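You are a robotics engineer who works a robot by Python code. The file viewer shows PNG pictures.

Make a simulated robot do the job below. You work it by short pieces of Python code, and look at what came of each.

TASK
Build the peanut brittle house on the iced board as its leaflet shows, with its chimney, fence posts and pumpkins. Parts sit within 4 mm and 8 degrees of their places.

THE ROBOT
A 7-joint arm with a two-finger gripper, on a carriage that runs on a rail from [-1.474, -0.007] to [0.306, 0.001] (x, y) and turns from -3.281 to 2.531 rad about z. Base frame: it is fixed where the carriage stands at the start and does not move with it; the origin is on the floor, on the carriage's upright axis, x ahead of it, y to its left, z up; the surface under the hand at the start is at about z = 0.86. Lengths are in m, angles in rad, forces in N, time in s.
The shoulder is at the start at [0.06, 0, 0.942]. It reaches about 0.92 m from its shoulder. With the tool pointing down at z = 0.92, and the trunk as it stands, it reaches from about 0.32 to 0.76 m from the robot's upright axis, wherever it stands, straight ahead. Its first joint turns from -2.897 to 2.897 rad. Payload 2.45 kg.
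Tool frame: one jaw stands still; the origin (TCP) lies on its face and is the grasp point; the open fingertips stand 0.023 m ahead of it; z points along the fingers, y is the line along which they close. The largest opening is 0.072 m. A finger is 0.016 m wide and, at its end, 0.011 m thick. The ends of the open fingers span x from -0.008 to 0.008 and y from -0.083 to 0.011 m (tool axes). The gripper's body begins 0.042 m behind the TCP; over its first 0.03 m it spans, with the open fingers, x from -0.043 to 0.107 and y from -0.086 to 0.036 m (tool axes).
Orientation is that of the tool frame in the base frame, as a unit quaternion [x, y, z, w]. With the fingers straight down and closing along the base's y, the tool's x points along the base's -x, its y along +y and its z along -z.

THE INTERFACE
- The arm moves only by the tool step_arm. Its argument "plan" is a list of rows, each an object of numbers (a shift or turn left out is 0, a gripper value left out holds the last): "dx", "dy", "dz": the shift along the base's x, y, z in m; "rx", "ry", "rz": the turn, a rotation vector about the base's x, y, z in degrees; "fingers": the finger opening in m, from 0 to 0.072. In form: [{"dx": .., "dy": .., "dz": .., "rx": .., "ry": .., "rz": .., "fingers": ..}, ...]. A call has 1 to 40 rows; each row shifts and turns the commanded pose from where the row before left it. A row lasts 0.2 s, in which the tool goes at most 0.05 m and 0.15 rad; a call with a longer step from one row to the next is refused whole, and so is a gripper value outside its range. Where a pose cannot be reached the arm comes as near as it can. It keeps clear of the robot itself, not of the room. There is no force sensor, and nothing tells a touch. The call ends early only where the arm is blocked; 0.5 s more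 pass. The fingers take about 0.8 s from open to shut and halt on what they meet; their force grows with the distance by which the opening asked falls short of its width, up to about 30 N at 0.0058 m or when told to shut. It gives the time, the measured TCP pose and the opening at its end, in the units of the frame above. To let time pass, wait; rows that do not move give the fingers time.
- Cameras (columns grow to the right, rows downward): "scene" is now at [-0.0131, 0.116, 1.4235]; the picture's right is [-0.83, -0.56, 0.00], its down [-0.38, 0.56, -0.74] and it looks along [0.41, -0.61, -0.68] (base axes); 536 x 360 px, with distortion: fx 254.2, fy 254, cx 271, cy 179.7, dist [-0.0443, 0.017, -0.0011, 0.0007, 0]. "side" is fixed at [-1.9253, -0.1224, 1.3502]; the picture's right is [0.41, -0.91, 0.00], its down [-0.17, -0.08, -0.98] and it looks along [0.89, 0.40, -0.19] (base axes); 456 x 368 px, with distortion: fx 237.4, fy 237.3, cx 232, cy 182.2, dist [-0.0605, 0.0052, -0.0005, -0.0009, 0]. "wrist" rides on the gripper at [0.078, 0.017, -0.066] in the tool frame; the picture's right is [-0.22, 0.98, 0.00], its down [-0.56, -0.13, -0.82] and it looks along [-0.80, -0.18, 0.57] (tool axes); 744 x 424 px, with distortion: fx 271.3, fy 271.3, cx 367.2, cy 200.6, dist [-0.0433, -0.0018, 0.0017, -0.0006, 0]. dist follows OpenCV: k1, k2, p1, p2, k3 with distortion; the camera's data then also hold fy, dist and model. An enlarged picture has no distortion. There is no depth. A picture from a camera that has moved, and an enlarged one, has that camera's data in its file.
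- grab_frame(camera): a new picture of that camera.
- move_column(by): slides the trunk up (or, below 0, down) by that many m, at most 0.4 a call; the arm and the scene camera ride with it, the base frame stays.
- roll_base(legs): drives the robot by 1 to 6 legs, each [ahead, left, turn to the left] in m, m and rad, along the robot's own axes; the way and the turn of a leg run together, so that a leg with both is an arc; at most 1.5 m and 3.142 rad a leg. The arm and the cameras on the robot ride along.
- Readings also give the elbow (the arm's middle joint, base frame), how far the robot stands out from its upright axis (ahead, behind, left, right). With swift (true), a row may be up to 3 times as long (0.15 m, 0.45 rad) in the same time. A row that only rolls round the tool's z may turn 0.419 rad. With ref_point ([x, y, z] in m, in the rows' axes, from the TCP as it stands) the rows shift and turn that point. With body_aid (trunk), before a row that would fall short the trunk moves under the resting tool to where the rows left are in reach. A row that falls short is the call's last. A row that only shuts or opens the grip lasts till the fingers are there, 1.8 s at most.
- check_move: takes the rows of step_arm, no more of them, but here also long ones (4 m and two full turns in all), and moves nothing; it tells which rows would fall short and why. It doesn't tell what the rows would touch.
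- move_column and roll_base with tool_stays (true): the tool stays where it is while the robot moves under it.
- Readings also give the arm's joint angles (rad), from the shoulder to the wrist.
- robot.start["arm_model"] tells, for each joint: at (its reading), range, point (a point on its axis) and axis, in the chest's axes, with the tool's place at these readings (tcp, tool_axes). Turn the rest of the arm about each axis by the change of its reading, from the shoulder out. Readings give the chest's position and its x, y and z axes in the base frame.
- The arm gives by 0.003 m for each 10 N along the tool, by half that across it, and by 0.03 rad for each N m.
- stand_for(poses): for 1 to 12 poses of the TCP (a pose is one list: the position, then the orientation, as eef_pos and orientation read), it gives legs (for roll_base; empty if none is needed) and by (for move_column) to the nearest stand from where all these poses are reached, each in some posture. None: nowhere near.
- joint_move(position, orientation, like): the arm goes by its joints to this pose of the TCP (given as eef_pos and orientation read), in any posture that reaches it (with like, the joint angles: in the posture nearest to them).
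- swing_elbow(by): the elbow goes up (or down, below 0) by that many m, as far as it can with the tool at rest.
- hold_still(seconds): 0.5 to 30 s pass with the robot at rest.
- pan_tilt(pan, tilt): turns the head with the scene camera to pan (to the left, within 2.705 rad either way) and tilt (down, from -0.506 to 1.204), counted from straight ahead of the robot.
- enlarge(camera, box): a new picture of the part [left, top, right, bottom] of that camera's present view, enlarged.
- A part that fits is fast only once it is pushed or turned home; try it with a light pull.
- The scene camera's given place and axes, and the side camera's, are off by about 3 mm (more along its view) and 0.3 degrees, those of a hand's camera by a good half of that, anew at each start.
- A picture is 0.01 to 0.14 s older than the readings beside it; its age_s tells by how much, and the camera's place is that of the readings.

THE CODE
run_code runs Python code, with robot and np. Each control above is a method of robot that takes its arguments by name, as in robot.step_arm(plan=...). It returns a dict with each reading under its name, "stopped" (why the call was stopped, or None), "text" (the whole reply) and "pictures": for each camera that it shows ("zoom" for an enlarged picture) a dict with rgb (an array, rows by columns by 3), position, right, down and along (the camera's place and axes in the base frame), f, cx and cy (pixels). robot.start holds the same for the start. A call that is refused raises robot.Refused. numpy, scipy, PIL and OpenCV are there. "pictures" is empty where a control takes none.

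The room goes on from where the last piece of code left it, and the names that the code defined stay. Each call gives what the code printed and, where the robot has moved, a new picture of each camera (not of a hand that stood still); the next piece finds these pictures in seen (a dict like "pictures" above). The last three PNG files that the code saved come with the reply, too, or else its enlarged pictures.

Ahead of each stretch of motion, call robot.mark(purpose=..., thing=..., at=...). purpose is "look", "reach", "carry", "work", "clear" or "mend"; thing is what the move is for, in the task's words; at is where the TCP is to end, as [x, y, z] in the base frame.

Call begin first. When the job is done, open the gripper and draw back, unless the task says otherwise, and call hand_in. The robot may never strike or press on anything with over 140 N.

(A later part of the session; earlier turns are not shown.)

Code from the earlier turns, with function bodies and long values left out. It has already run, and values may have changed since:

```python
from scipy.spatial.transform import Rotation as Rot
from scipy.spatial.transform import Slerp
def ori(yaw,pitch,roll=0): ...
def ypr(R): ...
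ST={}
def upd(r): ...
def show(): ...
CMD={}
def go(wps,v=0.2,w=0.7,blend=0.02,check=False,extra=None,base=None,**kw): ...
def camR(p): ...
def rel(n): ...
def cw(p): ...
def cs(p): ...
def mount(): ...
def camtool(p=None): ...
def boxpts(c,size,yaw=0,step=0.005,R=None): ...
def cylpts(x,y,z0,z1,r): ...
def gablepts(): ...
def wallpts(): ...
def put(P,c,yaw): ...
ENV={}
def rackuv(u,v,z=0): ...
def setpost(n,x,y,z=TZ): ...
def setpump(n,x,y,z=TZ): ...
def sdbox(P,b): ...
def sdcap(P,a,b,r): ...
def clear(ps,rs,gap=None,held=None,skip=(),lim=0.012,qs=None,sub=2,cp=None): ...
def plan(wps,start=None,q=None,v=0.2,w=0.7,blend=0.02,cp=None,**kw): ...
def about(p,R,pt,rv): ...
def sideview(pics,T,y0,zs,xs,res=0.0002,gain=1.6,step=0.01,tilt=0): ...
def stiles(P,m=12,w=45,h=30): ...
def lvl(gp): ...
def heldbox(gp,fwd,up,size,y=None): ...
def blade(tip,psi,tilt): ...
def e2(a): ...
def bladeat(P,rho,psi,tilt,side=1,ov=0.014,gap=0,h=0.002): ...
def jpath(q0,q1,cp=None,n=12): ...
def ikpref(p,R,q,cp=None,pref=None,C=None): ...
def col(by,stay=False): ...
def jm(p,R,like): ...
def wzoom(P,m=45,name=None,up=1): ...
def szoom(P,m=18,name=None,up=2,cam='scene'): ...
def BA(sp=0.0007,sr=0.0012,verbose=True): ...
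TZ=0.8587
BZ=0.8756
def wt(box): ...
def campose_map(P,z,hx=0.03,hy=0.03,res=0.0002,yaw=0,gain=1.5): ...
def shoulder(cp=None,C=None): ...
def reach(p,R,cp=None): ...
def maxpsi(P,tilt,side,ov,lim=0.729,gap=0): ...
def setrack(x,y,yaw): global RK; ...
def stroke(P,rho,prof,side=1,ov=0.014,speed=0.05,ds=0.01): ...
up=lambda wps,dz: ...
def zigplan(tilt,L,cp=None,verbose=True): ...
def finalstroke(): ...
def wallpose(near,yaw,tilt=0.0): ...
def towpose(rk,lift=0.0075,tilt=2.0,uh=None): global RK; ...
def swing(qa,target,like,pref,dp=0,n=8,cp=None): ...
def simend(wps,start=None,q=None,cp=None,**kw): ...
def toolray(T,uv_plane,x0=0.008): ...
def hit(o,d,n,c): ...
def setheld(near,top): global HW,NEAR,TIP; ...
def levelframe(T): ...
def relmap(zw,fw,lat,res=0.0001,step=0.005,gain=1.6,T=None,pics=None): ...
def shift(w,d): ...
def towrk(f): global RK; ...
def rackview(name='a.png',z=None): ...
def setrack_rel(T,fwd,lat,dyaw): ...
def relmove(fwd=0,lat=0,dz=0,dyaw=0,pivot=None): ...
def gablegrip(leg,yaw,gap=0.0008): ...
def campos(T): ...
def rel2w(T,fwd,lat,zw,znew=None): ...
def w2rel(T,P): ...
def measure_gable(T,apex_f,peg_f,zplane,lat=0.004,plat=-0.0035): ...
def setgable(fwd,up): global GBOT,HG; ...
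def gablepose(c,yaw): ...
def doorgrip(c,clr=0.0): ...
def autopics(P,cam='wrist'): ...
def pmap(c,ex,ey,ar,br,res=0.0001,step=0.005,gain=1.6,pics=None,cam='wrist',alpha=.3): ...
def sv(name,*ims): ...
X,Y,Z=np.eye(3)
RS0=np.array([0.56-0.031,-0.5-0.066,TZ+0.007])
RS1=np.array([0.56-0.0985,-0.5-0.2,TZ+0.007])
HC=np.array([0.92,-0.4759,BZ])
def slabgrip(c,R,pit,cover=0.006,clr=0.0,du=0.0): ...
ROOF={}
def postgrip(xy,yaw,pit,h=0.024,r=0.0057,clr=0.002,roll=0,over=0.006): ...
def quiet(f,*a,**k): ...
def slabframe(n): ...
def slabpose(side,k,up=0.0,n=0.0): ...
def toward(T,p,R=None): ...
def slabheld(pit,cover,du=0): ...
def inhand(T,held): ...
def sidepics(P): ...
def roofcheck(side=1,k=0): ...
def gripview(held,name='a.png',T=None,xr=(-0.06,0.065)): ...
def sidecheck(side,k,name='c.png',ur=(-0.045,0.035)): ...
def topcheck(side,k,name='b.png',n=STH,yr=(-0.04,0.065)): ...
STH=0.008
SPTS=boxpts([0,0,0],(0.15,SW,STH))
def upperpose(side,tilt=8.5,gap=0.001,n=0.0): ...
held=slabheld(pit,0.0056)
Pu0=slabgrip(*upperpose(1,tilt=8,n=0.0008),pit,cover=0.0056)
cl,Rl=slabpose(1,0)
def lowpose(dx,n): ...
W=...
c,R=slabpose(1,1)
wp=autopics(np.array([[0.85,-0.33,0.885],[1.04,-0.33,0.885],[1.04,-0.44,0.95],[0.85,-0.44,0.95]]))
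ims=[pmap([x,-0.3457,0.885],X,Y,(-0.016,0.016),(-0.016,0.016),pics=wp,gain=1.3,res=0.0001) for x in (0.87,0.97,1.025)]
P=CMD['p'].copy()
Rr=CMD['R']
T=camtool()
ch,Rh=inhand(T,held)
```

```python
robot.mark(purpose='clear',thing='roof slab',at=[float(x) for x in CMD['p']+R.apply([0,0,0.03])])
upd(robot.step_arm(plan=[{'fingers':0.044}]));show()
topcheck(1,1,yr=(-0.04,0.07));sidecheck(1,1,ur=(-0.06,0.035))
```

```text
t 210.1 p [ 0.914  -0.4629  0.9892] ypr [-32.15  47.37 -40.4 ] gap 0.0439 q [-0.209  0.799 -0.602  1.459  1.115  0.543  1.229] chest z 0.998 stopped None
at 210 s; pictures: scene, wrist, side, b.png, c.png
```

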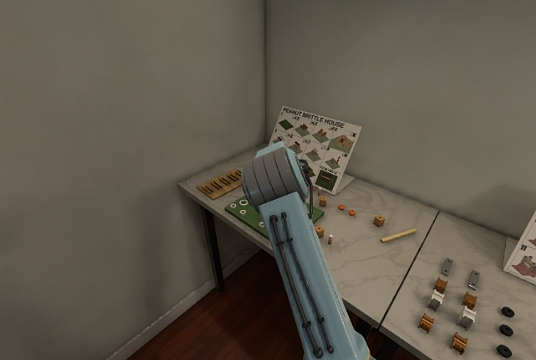

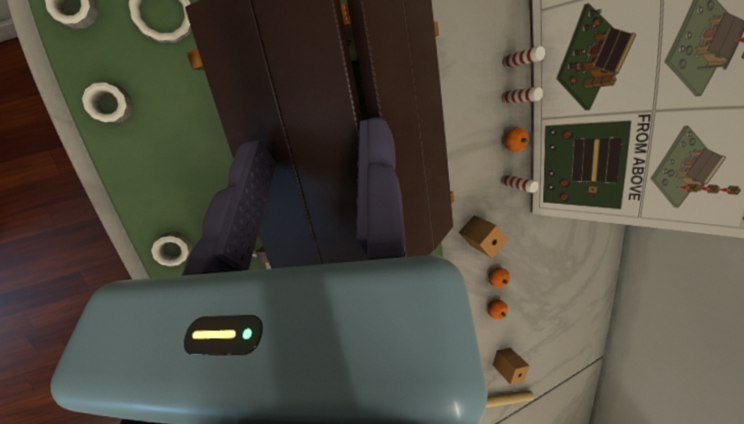

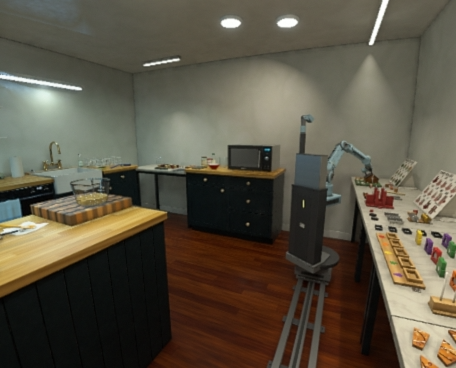

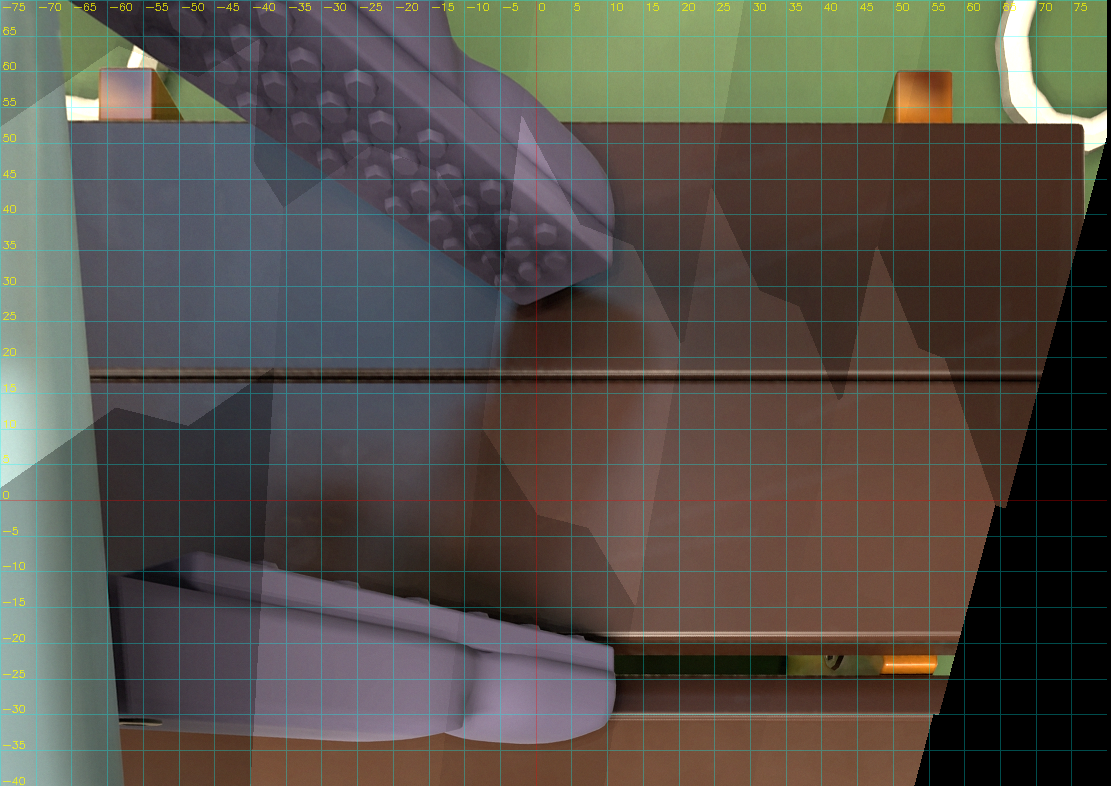

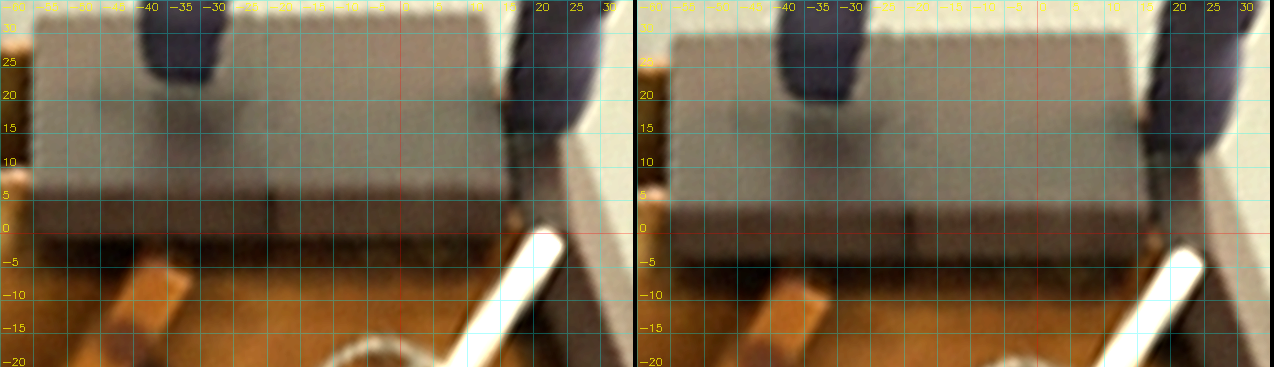

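```python
ENV['roof11']=ROOF['roof11']=R.apply(SPTS)+c
cr=(RS0+RS1)/2;ar=np.degrees(np.arctan2(*(RS0-RS1)[[1,0]]));print(cr,ar)
a=pmap(cr,e2(ar),e2(ar+90),(-0.09,0.09),(-0.02,0.02),res=0.00015,gain=1.5,cam='scene');sv('a.png',a)
CH={'c1':(0.7074,-0.4537),'c2':(0.7888,-0.6101),'c3':(0.574,-0.648)}
sv('b.png',*[pmap([x,y,0.8928],X,Y,(-0.022,0.022),(-0.022,0.022),res=0.00012,gain=1.5,cam='scene') for x,y in CH.values()])
print(cs(robot.grab_frame(camera='scene')['pictures']['scene'])['position'])
```

```text
[ 0.4953 -0.633   0.8657] 63.26417204247613
[0.4048 0.1253 1.4978]
at 210 s; pictures: a.png, b.png
```

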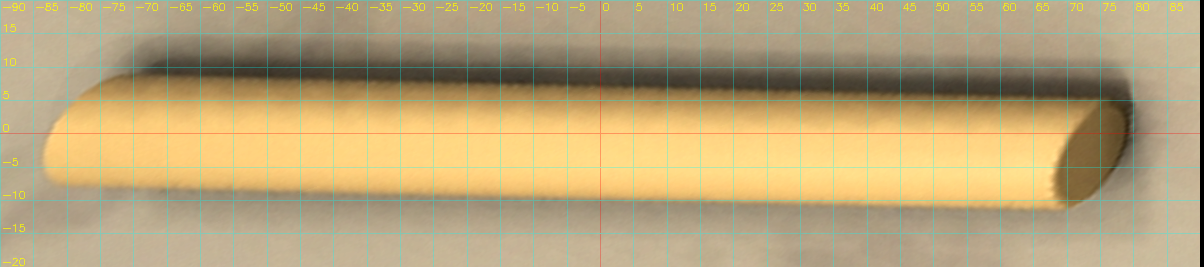

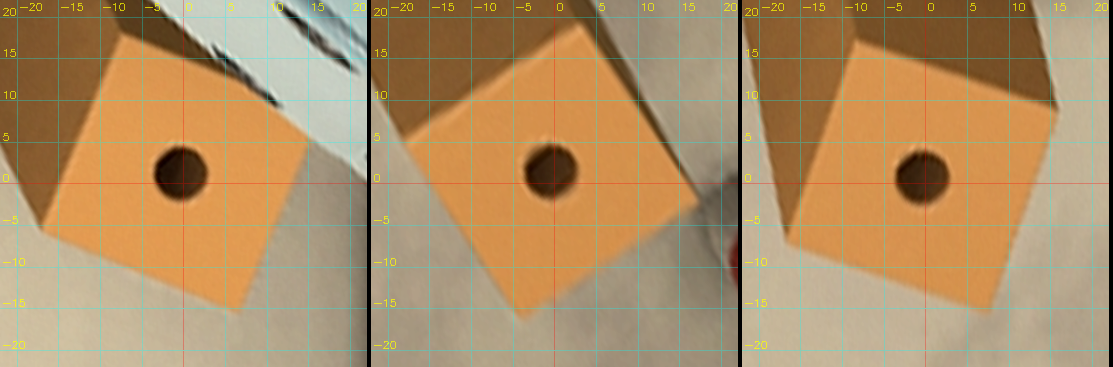

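```python
cr=cr+e2(ar)*-0.0011+e2(ar+90)*-0.0013;ar=61.7
CH={'c1':(0.7071,-0.4525,-22.3),'c2':(0.7885,-0.6087,33.7),'c3':(0.5736,-0.6474,-18.3)}
CP=boxpts([0,0,0.017],(0.026,0.026,0.034))
for n,(x,y,a_) in CH.items(): ENV[n]=put(CP,[x,y,TZ],a_)
RP=Rot.from_euler('y',90,degrees=True).apply(np.array([[0.007*np.cos(t),0.007*np.sin(t),z] for t in np.arange(12)*np.pi/6 for z in np.linspace(-.075,.075,40)]))
ENV['ridge']=put(RP,cr,ar)
def rodgrip(c,yaw,pit=70,below=0.0038,clr=0.0):
    Rt=ori(0,pit);p=np.array([-0.003,-0.007-clr,-below])-Rt.apply([-0.008,0,0.023]);Rz=Rot.from_euler('z',yaw,degrees=True)
    return c+Rz.apply(p),Rz*Rt
G=rodgrip(cr,ar,clr=0.004);hov=(G[0]+[0,0,0.03],G[1])
RC=HC+[0,0,0.096];GP_=rodgrip(RC,0);print(reach(*G),reach(*hov),reach(*GP_),reach(GP_[0]+[0,0,0.03],GP_[1]))
P=CMD['p'].copy()
W=[(P+[0,0.002,0.016],CMD['R'],None,0.05),(P+[-0.01,0.003,0.035],CMD['R'],None,0.12),(np.array([0.76,-0.48,1.025]),Slerp([0,1],Rot.concatenate([CMD['R'],hov[1]]))(0.35),0.028),(hov[0]+[0.02,0.015,0.04],hov[1],None),hov+(None,0.12)]
e,qe=plan(W,blend=0.008,gap=0.04,lim=0.025,v=0.22)
print(np.abs(np.diff(simend(W,blend=0.008,v=0.22),axis=0)).max(1).round(2))
plan([G+(None,0.05)],start=e,q=qe,gap=0.028,blend=0.005,lim=0.02)
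```

```text
0.6803740683919554 0.6836246844737142 0.6937554082082293 0.7014872790719238
16 rows
   clearances mm: {'ffix/roof11': (np.float64(0.8), 0), 'ffix/roof-11': (np.float64(4.5), 0), 'fmov/roof10': (np.float64(4.7), 0), 'fmov/roof11': (np.float64(5.6), 0), 'fmov/wallF': (np.float64(15.8), 0), 'ffix/ridge': (np.float64(21.5), 16)} | ik err 0.0 min q4 0.96 q6 0.53 q end [ 0.71  1.04 -0.37  0.96 -0.06  1.82 -0.11]
[0.01 0.03 0.04 0.13 0.15 0.14 0.13 0.13 0.13 0.12 0.13 0.13 0.14 0.06 0.04 0.01]
4 rows
   clearances mm: {'ffix/table': (np.float64(3.2), 4), 'fmov/table': (np.float64(3.2), 4), 'ffix/ridge': (np.float64(4.0), 4), 'fmov/ridge': (np.float64(10.0), 3)} | ik err 0.0 min q4 0.96 q6 1.74 q end [ 0.71  1.07 -0.37  0.99 -0.02  1.74 -0.09]
at 210 s; pictures: none, as the robot has not moved
```

```python
robot.mark(purpose='reach',thing='ridge stick',at=[float(x) for x in G[0]])
r=go(W,blend=0.008,v=0.22)
T=camtool();print(T[0]-hov[0],ypr(T[1]))
a=pmap(cr,e2(ar),e2(ar+90),(-0.09,0.09),(-0.025,0.025),res=0.00015,gain=1.3);sv('a.png',a)
szoom(np.array([[0.92,-0.476,0.92]]),30,'b.png')
szoom(np.array([[0.86,-0.476,0.93]]),10,'c.png',cam='side')
```

```text
t 213.8 p [ 0.5045 -0.6431  0.9143] ypr [60.97 69.86 -0.5 ] gap 0.0282 q [ 0.712  1.04  -0.351  0.958 -0.072  1.812 -0.096] chest z 0.998 stopped None
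   rows 16 err mm [ 0.5 -0.4 -1.9] deg [ 0.04 -0.22 -0.26]
[-0.0013 -0.0007 -0.0028] [61.3583 70.0014 -0.1405]
at 214 s; pictures: scene, wrist, side, a.png, b.png, c.png
```

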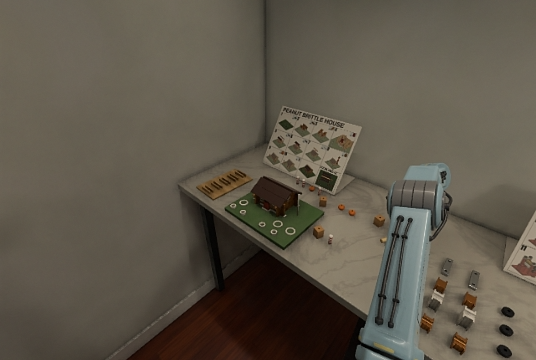

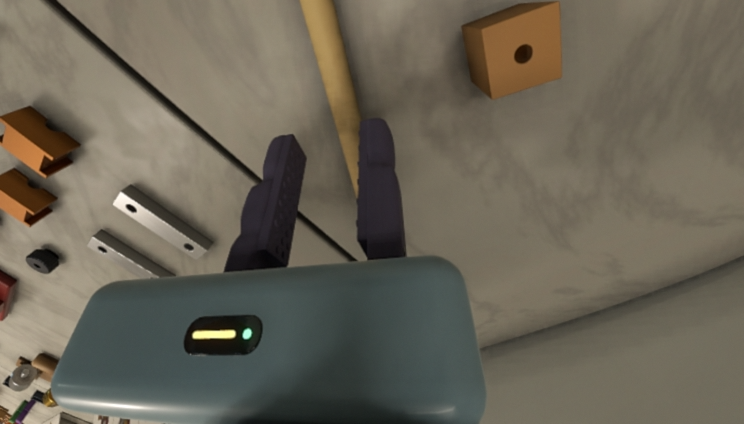

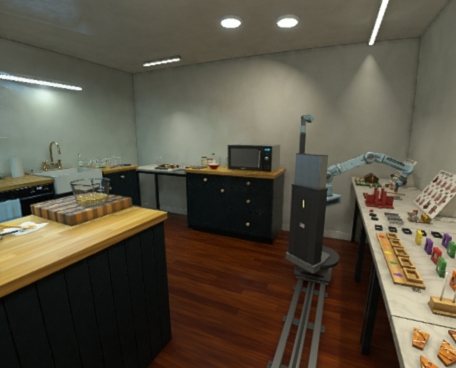

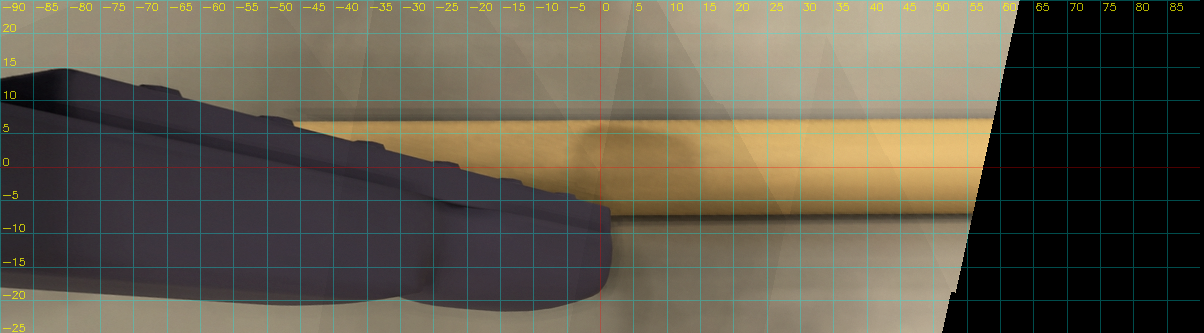

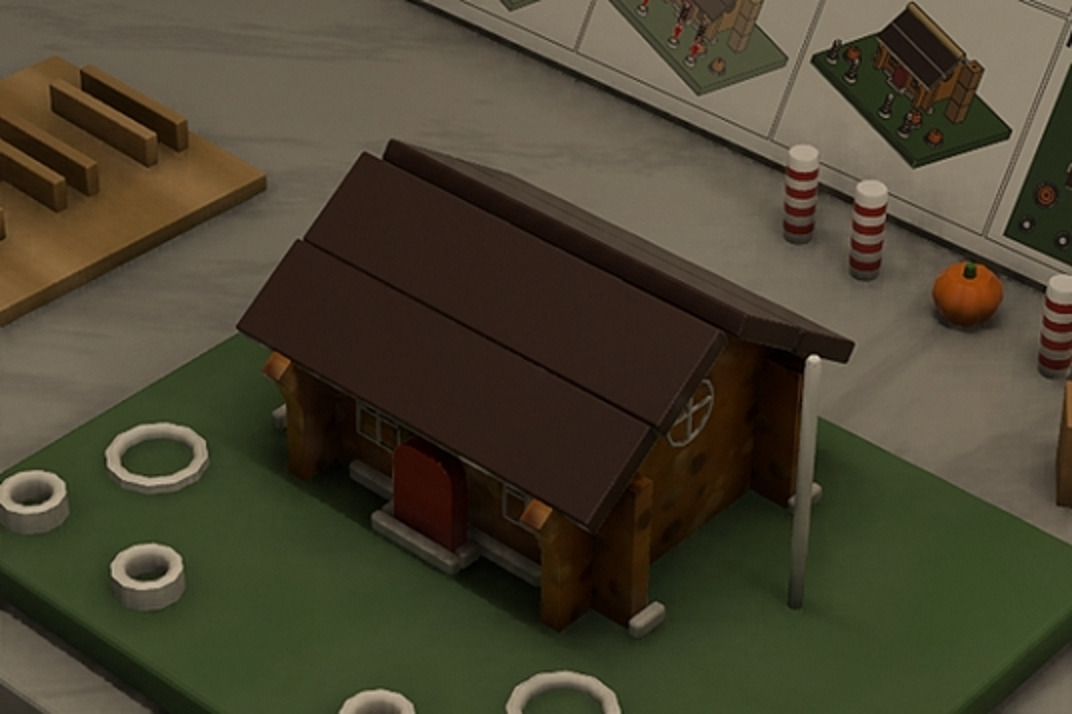

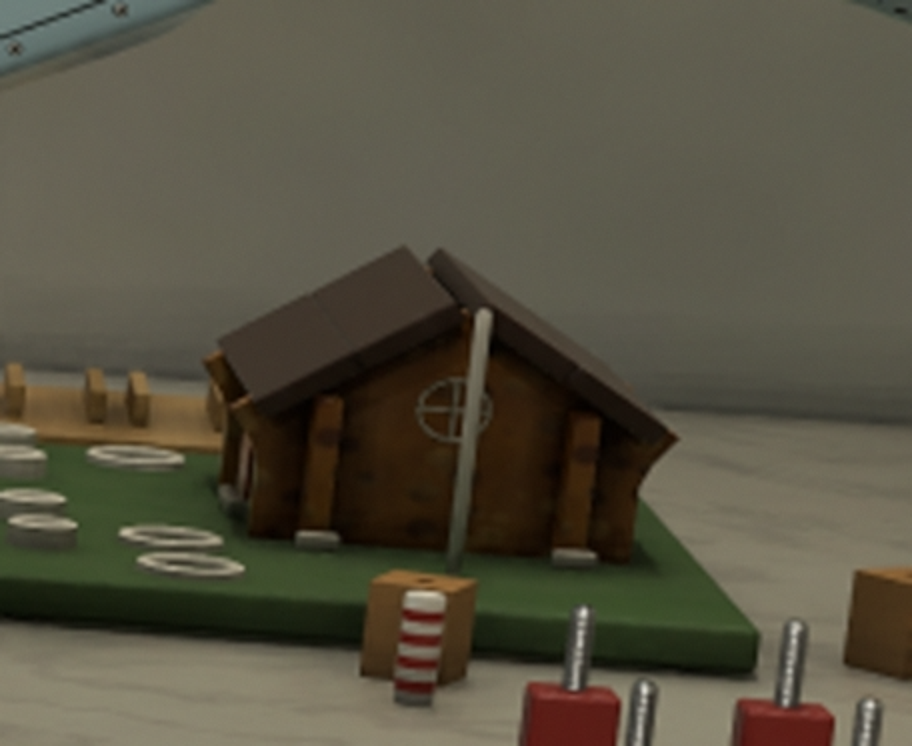

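```python
G=rodgrip(cr+e2(ar+90)*-0.0002,ar+0.2,clr=0.001,below=0.004)
P,Rr=toward(T,*G);print(P-CMD['p'])
r=go([(P+[0,0,0.012]+e2(ar+90)*-0.0015,Rr,None,0.08),(P,Rr,None,0.04)],blend=0.005,extra=[{'fingers':0.0105}])
Tg=camtool();print(Tg[0]-G[0],ypr(Tg[1]))
p_,Rt=rodgrip(np.zeros(3),0,below=0.004);held=(Rt.inv(),Rt.inv().apply(-p_),(0.15,0.011,0.011))
def rodview(name='a.png'):
    T=camtool();ch,Rh=inhand(T,held);sv(name,pmap(ch,Rh.apply(X),Rh.apply(Y),(-0.04,0.055),(-0.025,0.025),gain=1.4,alpha=.2));return T
rodview()
```

```text
[-0.0012  0.0021 -0.0274]
t 215.5 p [ 0.5038 -0.6416  0.887 ] ypr [62.13 69.95  0.14] gap 0.0127 q [ 0.714  1.068 -0.346  0.984 -0.038  1.745 -0.089] chest z 0.998 stopped None
   rows 5 err mm [ 1.  -1.  -1.8] deg [ 0.04 -0.02 -0.11]
[ 0.0011 -0.0005  0.0017] [62.0951 69.9721  0.1415]
at 216 s; pictures: scene, wrist, side, a.png
```

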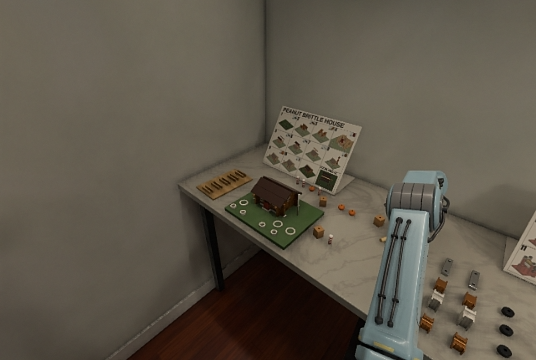

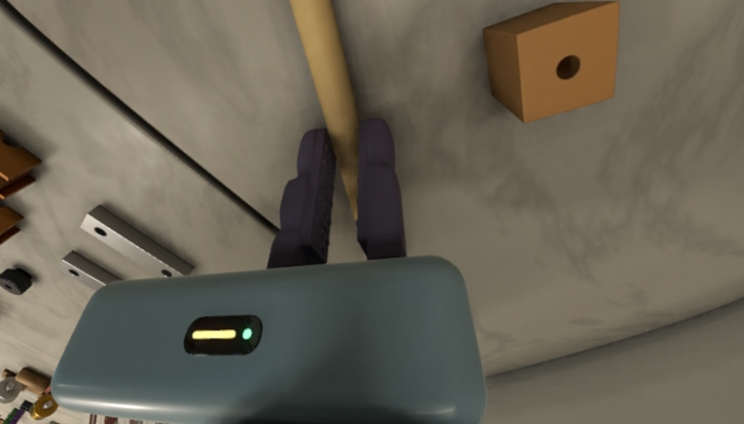

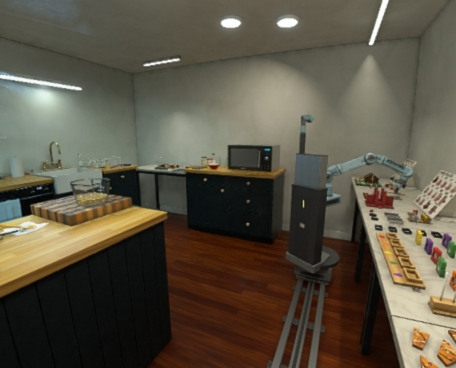

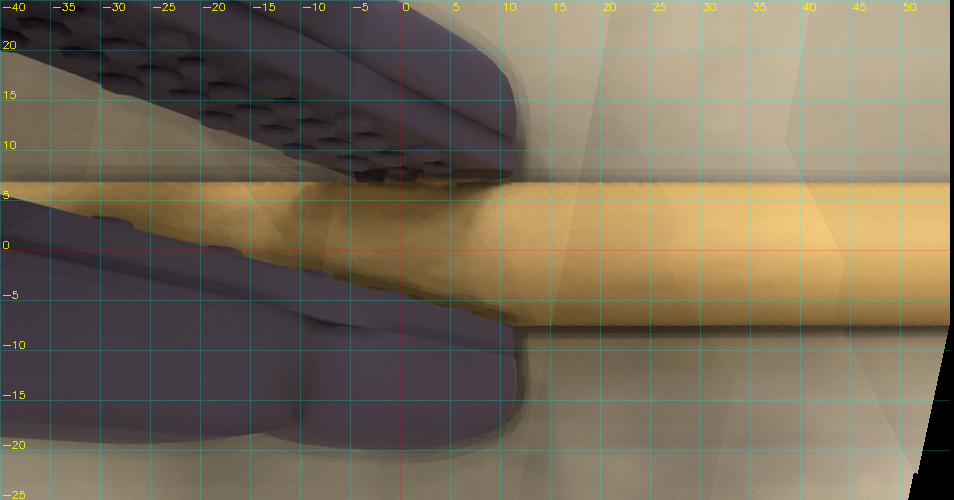

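```python
ENV.pop('ridge')
GP_=rodgrip(RC,0,below=0.0035)
robot.mark(purpose='carry',thing='ridge stick',at=[float(x) for x in GP_[0]])
r=go([(CMD['p']+[0,0,0.012],CMD['R'],None,0.05)],blend=0.005)
T=rodview()
off=CMD['p']-(T[0]+ST['p'])/2;print(off)
P=CMD['p'].copy();Rm=Slerp([0,1],Rot.concatenate([CMD['R'],GP_[1]]))
H=(GP_[0]+[0,0,0.012]+off,GP_[1])
W=[(P+[0.003,0.008,0.06],Rm(0.05),None,0.12),(np.array([0.64,-0.53,1.025]),Rm(0.7),None),(H[0]+[-0.05,0,0.025],H[1],None),H+(None,0.08)]
e,qe=plan(W,gap=0.013,held=held,lim=0.03,blend=0.015,v=0.18)
```

```text
t 216.3 p [ 0.503  -0.6409  0.9012] ypr [62.18 69.96  0.09] gap 0.0127 q [ 0.714  1.051 -0.347  0.977 -0.058  1.775 -0.096] chest z 0.998 stopped None
   rows 2 err mm [ 0.2 -0.3  0.4] deg [ 0.03 -0.03 -0.02]
[ 0.0002  0.0006 -0.0002]
21 rows
   clearances mm: {'held/roof11': (np.float64(10.3), 21), 'held/roof-11': (np.float64(10.4), 21), 'ffix/roof-11': (np.float64(12.1), 21), 'fmov/roof11': (np.float64(12.1), 21), 'held/gableN': (np.float64(15.8), 21), 'held/gableF': (np.float64(15.8), 21), 'held/table': (np.float64(16.3), 0), 'ffix/roof11': (np.float64(17.4), 21), 'fmov/roof-11': (np.float64(17.5), 21), 'ffix/table': (np.float64(17.7), 0), 'fmov/table': (np.float64(17.8), 0), 'held/stick': (np.float64(18.4), 18)} | ik err 0.0 min q4 0.86 q6 1.42 q end [-0.06  1.01 -0.72  0.86  0.48  1.49  1.63]
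at 216 s; pictures: scene, wrist, side, a.png
```

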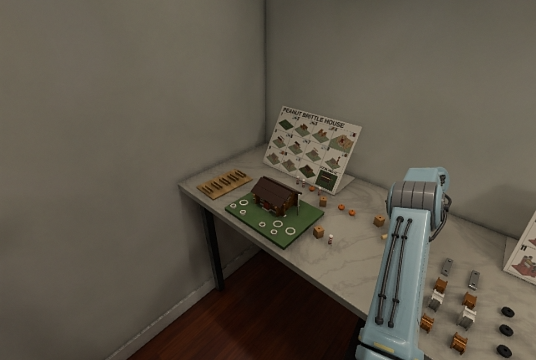

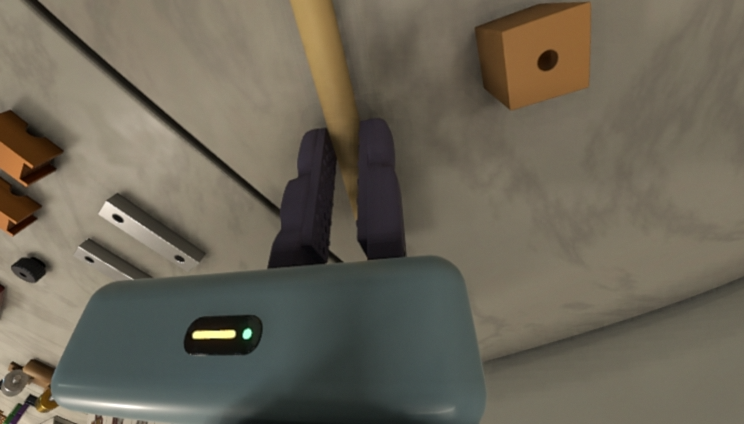

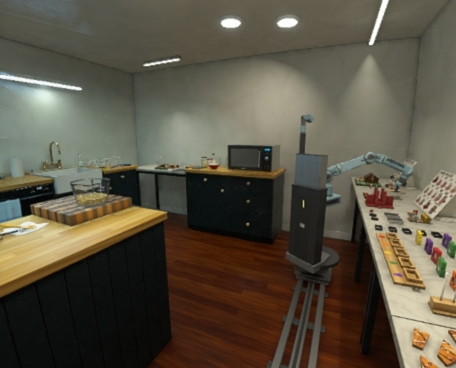

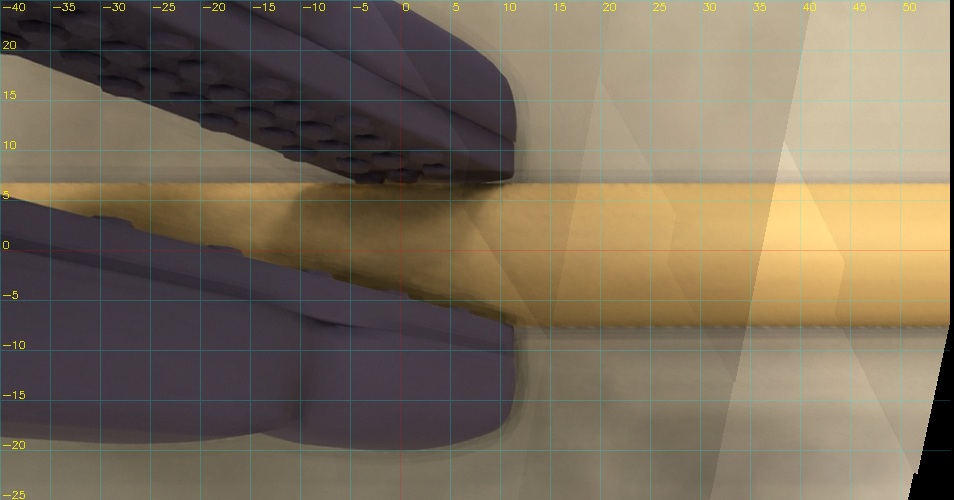

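```python
r=go(W,blend=0.015,v=0.18)
T=rodview();ch,Rh=inhand(T,held);print(ch-RC,Rh.as_rotvec(degrees=True))
wp=autopics(np.array([[0.80,-0.33,0.885],[1.04,-0.33,0.885],[1.0,-0.55,0.93],[0.84,-0.55,0.93]]))
print(wp[0]['position'])
sv('a.png',pmap([0.92,-0.4759,0.968],X,Y,(-0.09,0.075),(-0.03,0.03),pics=wp,gain=2.0,res=0.00015))
sv('b.png',*[pmap([x,-0.3457,0.885],X,Y,(-0.016,0.016),(-0.016,0.016),pics=wp,gain=1.3,res=0.0001) for x in (0.815,0.87,0.97)])
sp=sidepics(np.array([[0.86,-0.476,0.97]]))
sv('c.png',pmap([0.845,-0.4759,0.9716],-Y,Z,(-0.03,0.03),(-0.025,0.035),gain=2.0,pics=sp,res=0.00012))
```

```text
t 220.8 p [ 0.9182 -0.4848  1.0041] ypr [ 0.34 70.42  0.34] gap 0.0127 q [-0.051  1.031 -0.742  0.819  0.478  1.525  1.632] chest z 0.996 stopped None
   rows 21 err mm [ 1.3 -2.5 -0.2] deg [0.11 0.42 0.02]
[-0.0004 -0.0027  0.012 ] [ 0.1389  0.3577 -0.045 ]
[ 0.9664 -0.5053  1.094 ]
at 221 s; pictures: scene, wrist, side, a.png, b.png, c.png
```

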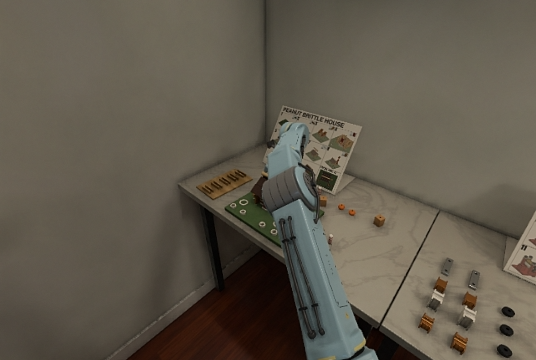

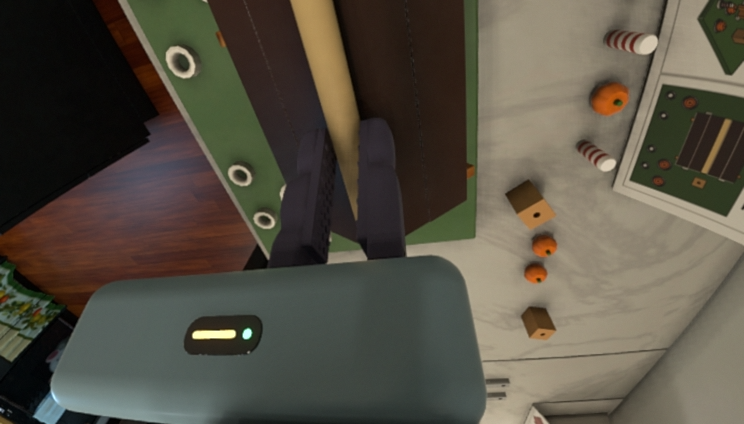

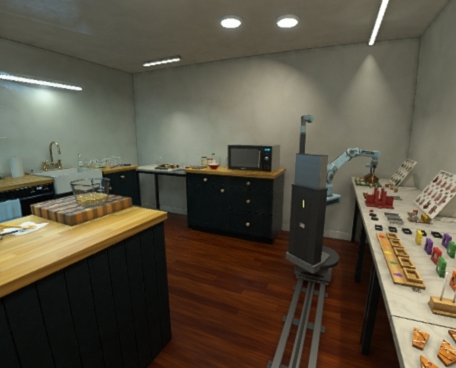

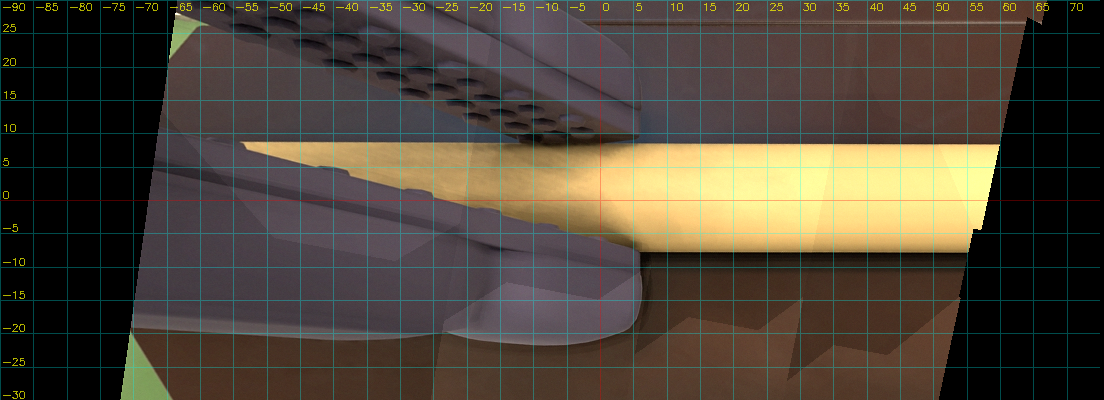

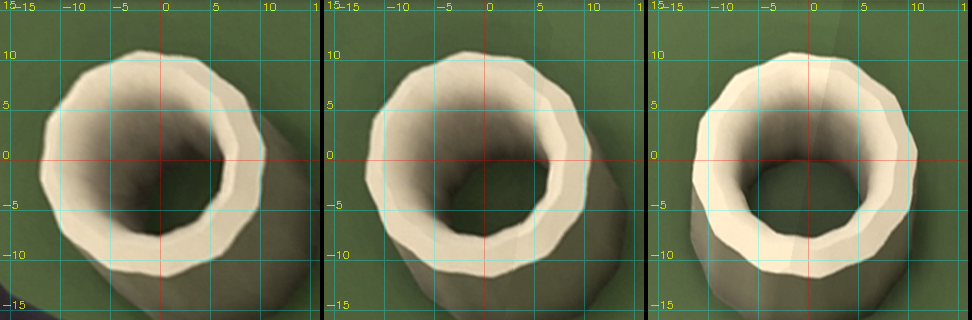

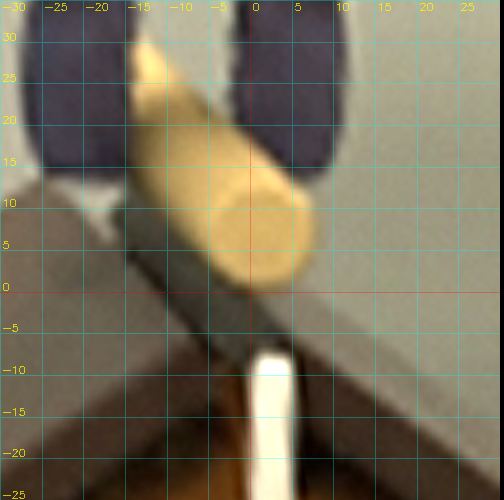

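```python
P=CMD['p'].copy();Rr=CMD['R']
r=go([(P+[0,0.0018,-0.004],Rr,None,0.03),(P+[0,0.0019,-0.0098],Rr,None,0.025)],blend=0.003)
T=camtool();ch,Rh=inhand(T,held);print(ch-RC,Rh.as_rotvec(degrees=True))
def ridgeside(name='c.png'):
    sp=sidepics(np.array([[0.86,-0.476,0.97]]))
    sv(name,pmap([0.845,-0.4759,0.9716],-Y,Z,(-0.035,0.03),(-0.025,0.035),gain=2.0,pics=sp,res=0.00012))
ridgeside();rodview()
```

```text
t 221.6 p [ 0.9182 -0.4819  0.9964] ypr [-0.39 69.96 -0.27] gap 0.0127 q [-0.061  1.03  -0.737  0.852  0.496  1.492  1.628] chest z 0.9962 stopped None
   rows 3 err mm [ 1.3 -1.5  1.9] deg [-0.09 -0.04 -0.13]
[0.0005 0.0006 0.004 ] [ 0.0865  0.087  -0.0505]
at 222 s; pictures: scene, wrist, side, c.png, a.png
```

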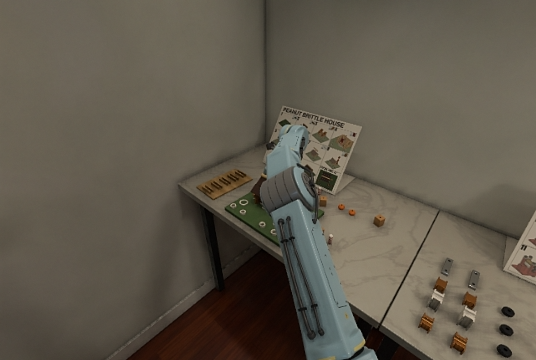

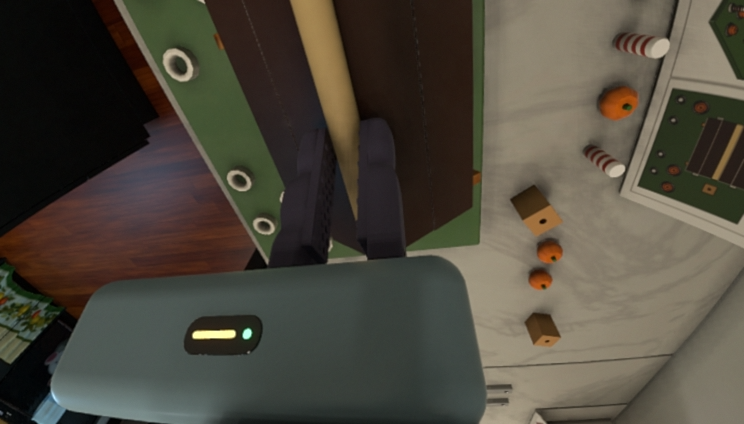

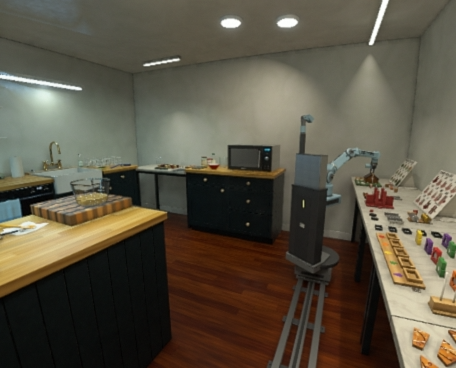

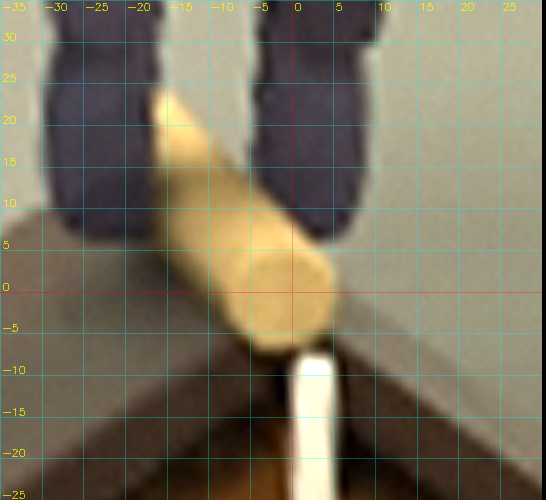

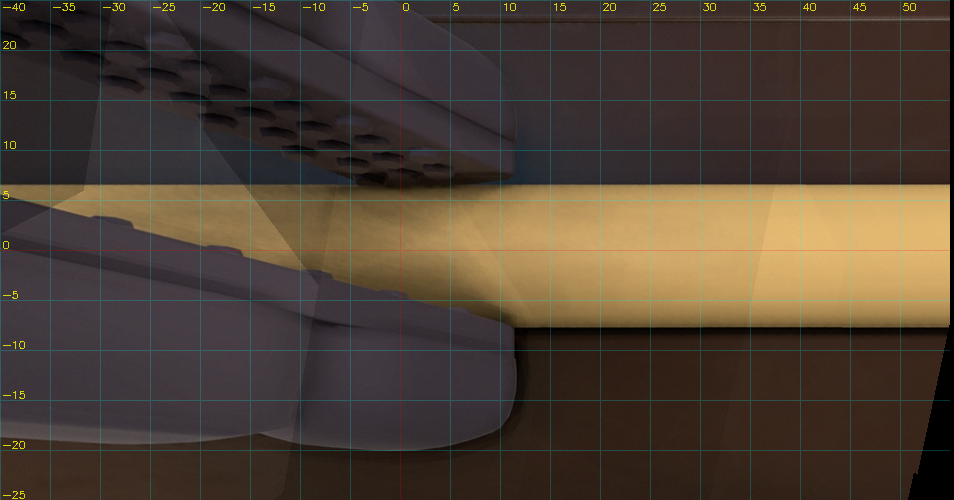

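```python
P=CMD['p'].copy()
r=go([(P+[0,-0.0005,-0.001],Rr,None,0.02)],blend=0.001,extra=[{'fingers':0.024}])
ridgeside();rodview()
```

```text
t 222.5 p [ 0.9155 -0.4827  0.9962] ypr [-0.72 69.96 -0.6 ] gap 0.024 q [-0.061  1.028 -0.735  0.862  0.501  1.482  1.625] chest z 0.996 stopped None
   rows 2 err mm [-1.4 -1.8  2.7] deg [-0.21 -0.04 -0.15]
at 223 s; pictures: scene, wrist, side, c.png, a.png
```

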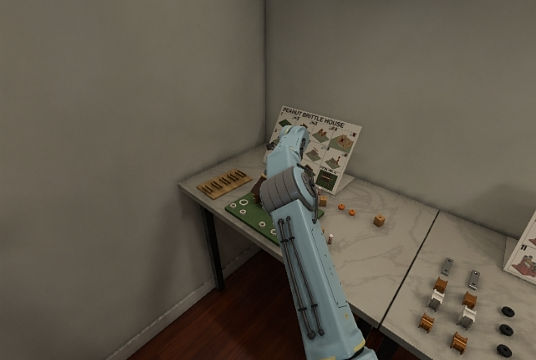

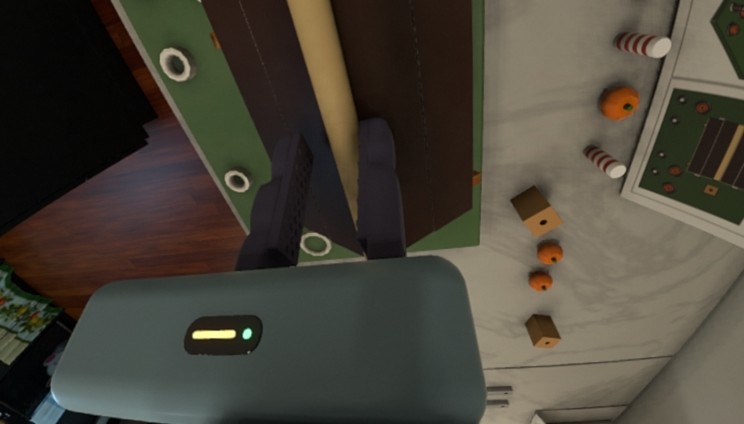

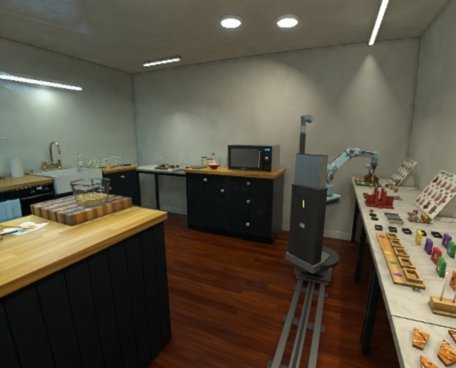

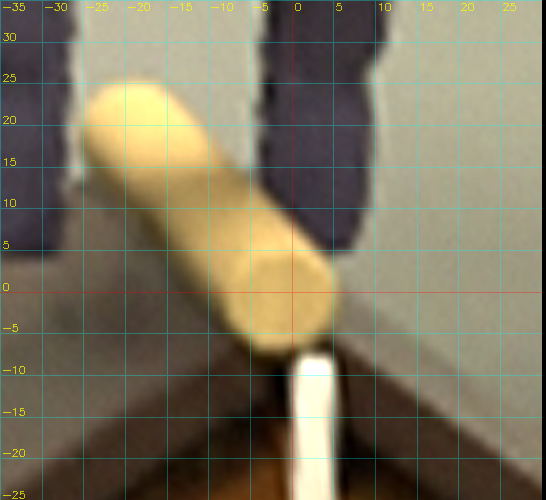

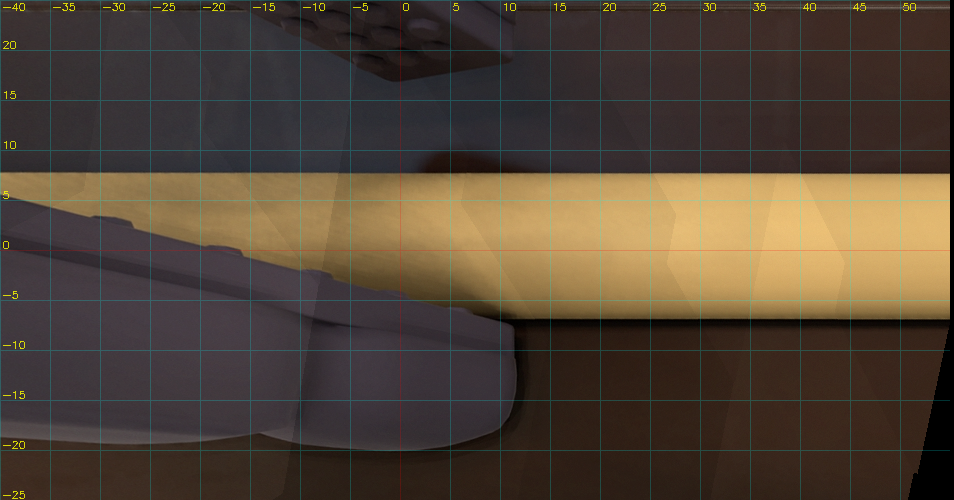

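```python
ENV['ridgeP']=ROOF['ridgeP']=put(RP,RC+[0,0,0.001],0)
STK=np.array([0.8151,-0.4758,BZ])
def blockgrip(c,yaw,pit=60,clr=0.0,h=0.019):
    R=ori(yaw,pit);tip=np.array(c)+e2(yaw)*0.003+e2(yaw+90)*(-0.013-clr)+[0,0,h];return tip-R.apply([0,0,0.023]),R
p_,Rt=blockgrip(np.zeros(3),0);heldB=(Rt.inv(),Rt.inv().apply(np.array([0,0,0.017])-p_),(0.026,0.026,0.034))
for n,yaw in (('c1',-22.3),('c2',-56.3),('c3',-18.3)):
    g=blockgrip([CH[n][0],CH[n][1],TZ],yaw,clr=0.003);q,e=ikpref(*g,ST['q'],None,-0.5);print(n,round(reach(*g),3),q.round(2),e)
    clear([g[0]],[g[1]],gap=0.038,qs=[q],lim=0.02)
g0=blockgrip(STK+[0,0,0.1],0);g1=blockgrip(STK,0);q,e=ikpref(*g0,ST['q'],None,-0.6)
plan([g1+(None,0.05)],start=g0,q=q,gap=0.034,lim=0.025)
G=blockgrip([CH['c1'][0],CH['c1'][1],TZ],-22.3,clr=0.004);hov=(G[0]+[0,0,0.03],G[1])
P=CMD['p'].copy()
W=[(P+[0,-0.003,0.003],CMD['R'],None,0.025),(P+[0,-0.003,0.022],CMD['R'],None,0.07),(P+[-0.03,-0.002,0.035],CMD['R'],0.038),(np.array([0.74,-0.47,1.02]),ori(-15,63),None),(hov[0]+[0,0,0.025],hov[1],None),hov+(None,0.1)]
e,qe=plan(W,blend=0.008,gap=0.038,lim=0.025,v=0.2)
```

```text
c1 0.479 [ 0.1   0.68 -0.51  1.94  1.26  0.69  1.12] 6.69133592534592e-06
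   clearances mm: {'ffix/c1': (np.float64(3.0), 0), 'fmov/c1': (np.float64(9.0), 0), 'ffix/table': (np.float64(15.0), 0), 'fmov/table': (np.float64(15.0), 0)} | ik err 0.0 min q4 1.94 q6 0.69 q end [ 0.1   0.68 -0.51  1.94  1.26  0.69  1.12]
c2 0.628 [ 0.14  0.96 -0.5   1.31  0.62  0.59  2.49] 3.298125752533154e-05
   clearances mm: {'ffix/c2': (np.float64(3.0), 0), 'fmov/c2': (np.float64(9.0), 0), 'ffix/table': (np.float64(15.0), 0), 'fmov/table': (np.float64(15.0), 0), 'body/roof-10': (np.float64(16.4), 0)} | ik err 0.0 min q4 1.31 q6 0.59 q end [ 0.14  0.96 -0.5   1.31  0.62  0.59  2.49]
c3 0.618 [ 0.56  0.93 -0.5   1.36  0.82  1.14  1.08] 5.747601124334624e-06
   clearances mm: {'ffix/c3': (np.float64(3.0), 0), 'fmov/c3': (np.float64(9.0), 0), 'ffix/table': (np.float64(15.0), 0), 'fmov/table': (np.float64(15.0), 0)} | ik err 0.0 min q4 1.36 q6 1.14 q end [ 0.56  0.93 -0.5   1.36  0.82  1.14  1.08]
14 rows
   clearances mm: {'cam/stick': (np.float64(7.0), 14), 'body/stick': (np.float64(7.9), 12), 'ffix/stick': (np.float64(10.5), 4), 'cam/ridgeP': (np.float64(14.3), 14), 'ffix/board': (np.float64(15.1), 14), 'fmov/board': (np.float64(15.1), 14), 'fmov/stick': (np.float64(18.5), 4), 'fmov/roof11': (np.float64(20.0), 7), 'ffix/roof-11': (np.float64(20.0), 6), 'fmov/roof10': (np.float64(20.0), 8), 'fmov/wallF': (np.float64(20.0), 13), 'ffix/roof-10': (np.float64(20.8), 8), 'ffix/ridgeP': (np.float64(20.8), 4), 'fmov/icing': (np.float64(21.4), 14), 'ffix/wallB': (np.float64(22.4), 13), 'ffix/icing': (np.float64(22.6), 14), 'cam/roof-11': (np.float64(22.9), 14), 'fmov/ridgeP': (np.float64(24.5), 4), 'ffix/roof11': (np.float64(24.7), 5)} | ik err 0.0 min q4 1.39 q6 1.03 q end [ 0.06  0.85 -0.52  1.49  0.88  1.03  1.18]
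12 rows
   clearances mm: {'ffix/ridgeP': (np.float64(-2.0), 0), 'ffix/roof-11': (np.float64(1.9), 0), 'ffix/roof11': (np.float64(10.1), 0), 'ffix/c1': (np.float64(11.7), 12), 'fmov/c1': (np.float64(13.6), 12), 'fmov/roof11': (np.float64(16.2), 0), 'fmov/roof10': (np.float64(21.3), 0), 'fmov/ridgeP': (np.float64(23.8), 2)} | ik err 0.0 min q4 0.82 q6 0.82 q end [-0.03  0.67 -0.7   1.93  1.18  0.82  1.17]
at 223 s; pictures: none, as the robot has not moved
```

```python
robot.mark(purpose='reach',thing='chimney block',at=[float(x) for x in G[0]])
r=go(W,blend=0.006,v=0.2)
T=camtool();print(T[0]-hov[0],ypr(T[1]))
def blockview(n,yaw,name='a.png'):
    sv(name,pmap([CH[n][0],CH[n][1],TZ+0.034],e2(yaw),e2(yaw+90),(-0.025,0.025),(-0.025,0.025),res=0.00007,gain=1.3))
blockview('c1',-22.3)
szoom(np.array([[0.92,-0.476,0.92]]),30,'b.png');ridgeside()
```

```text
t 225.2 p [ 0.6921 -0.466   0.9283] ypr [-22.16  60.24   0.16] gap 0.0378 q [-0.061  0.689 -0.747  1.923  1.187  0.864  1.154] chest z 0.9985 stopped None
   rows 11 err mm [-0.7 -1.   0.7] deg [0.16 0.2  0.  ]
[-0.0017 -0.0025 -0.0009] [-21.9556  60.2454   0.4245]
at 225 s; pictures: scene, wrist, side, a.png, b.png, c.png
```

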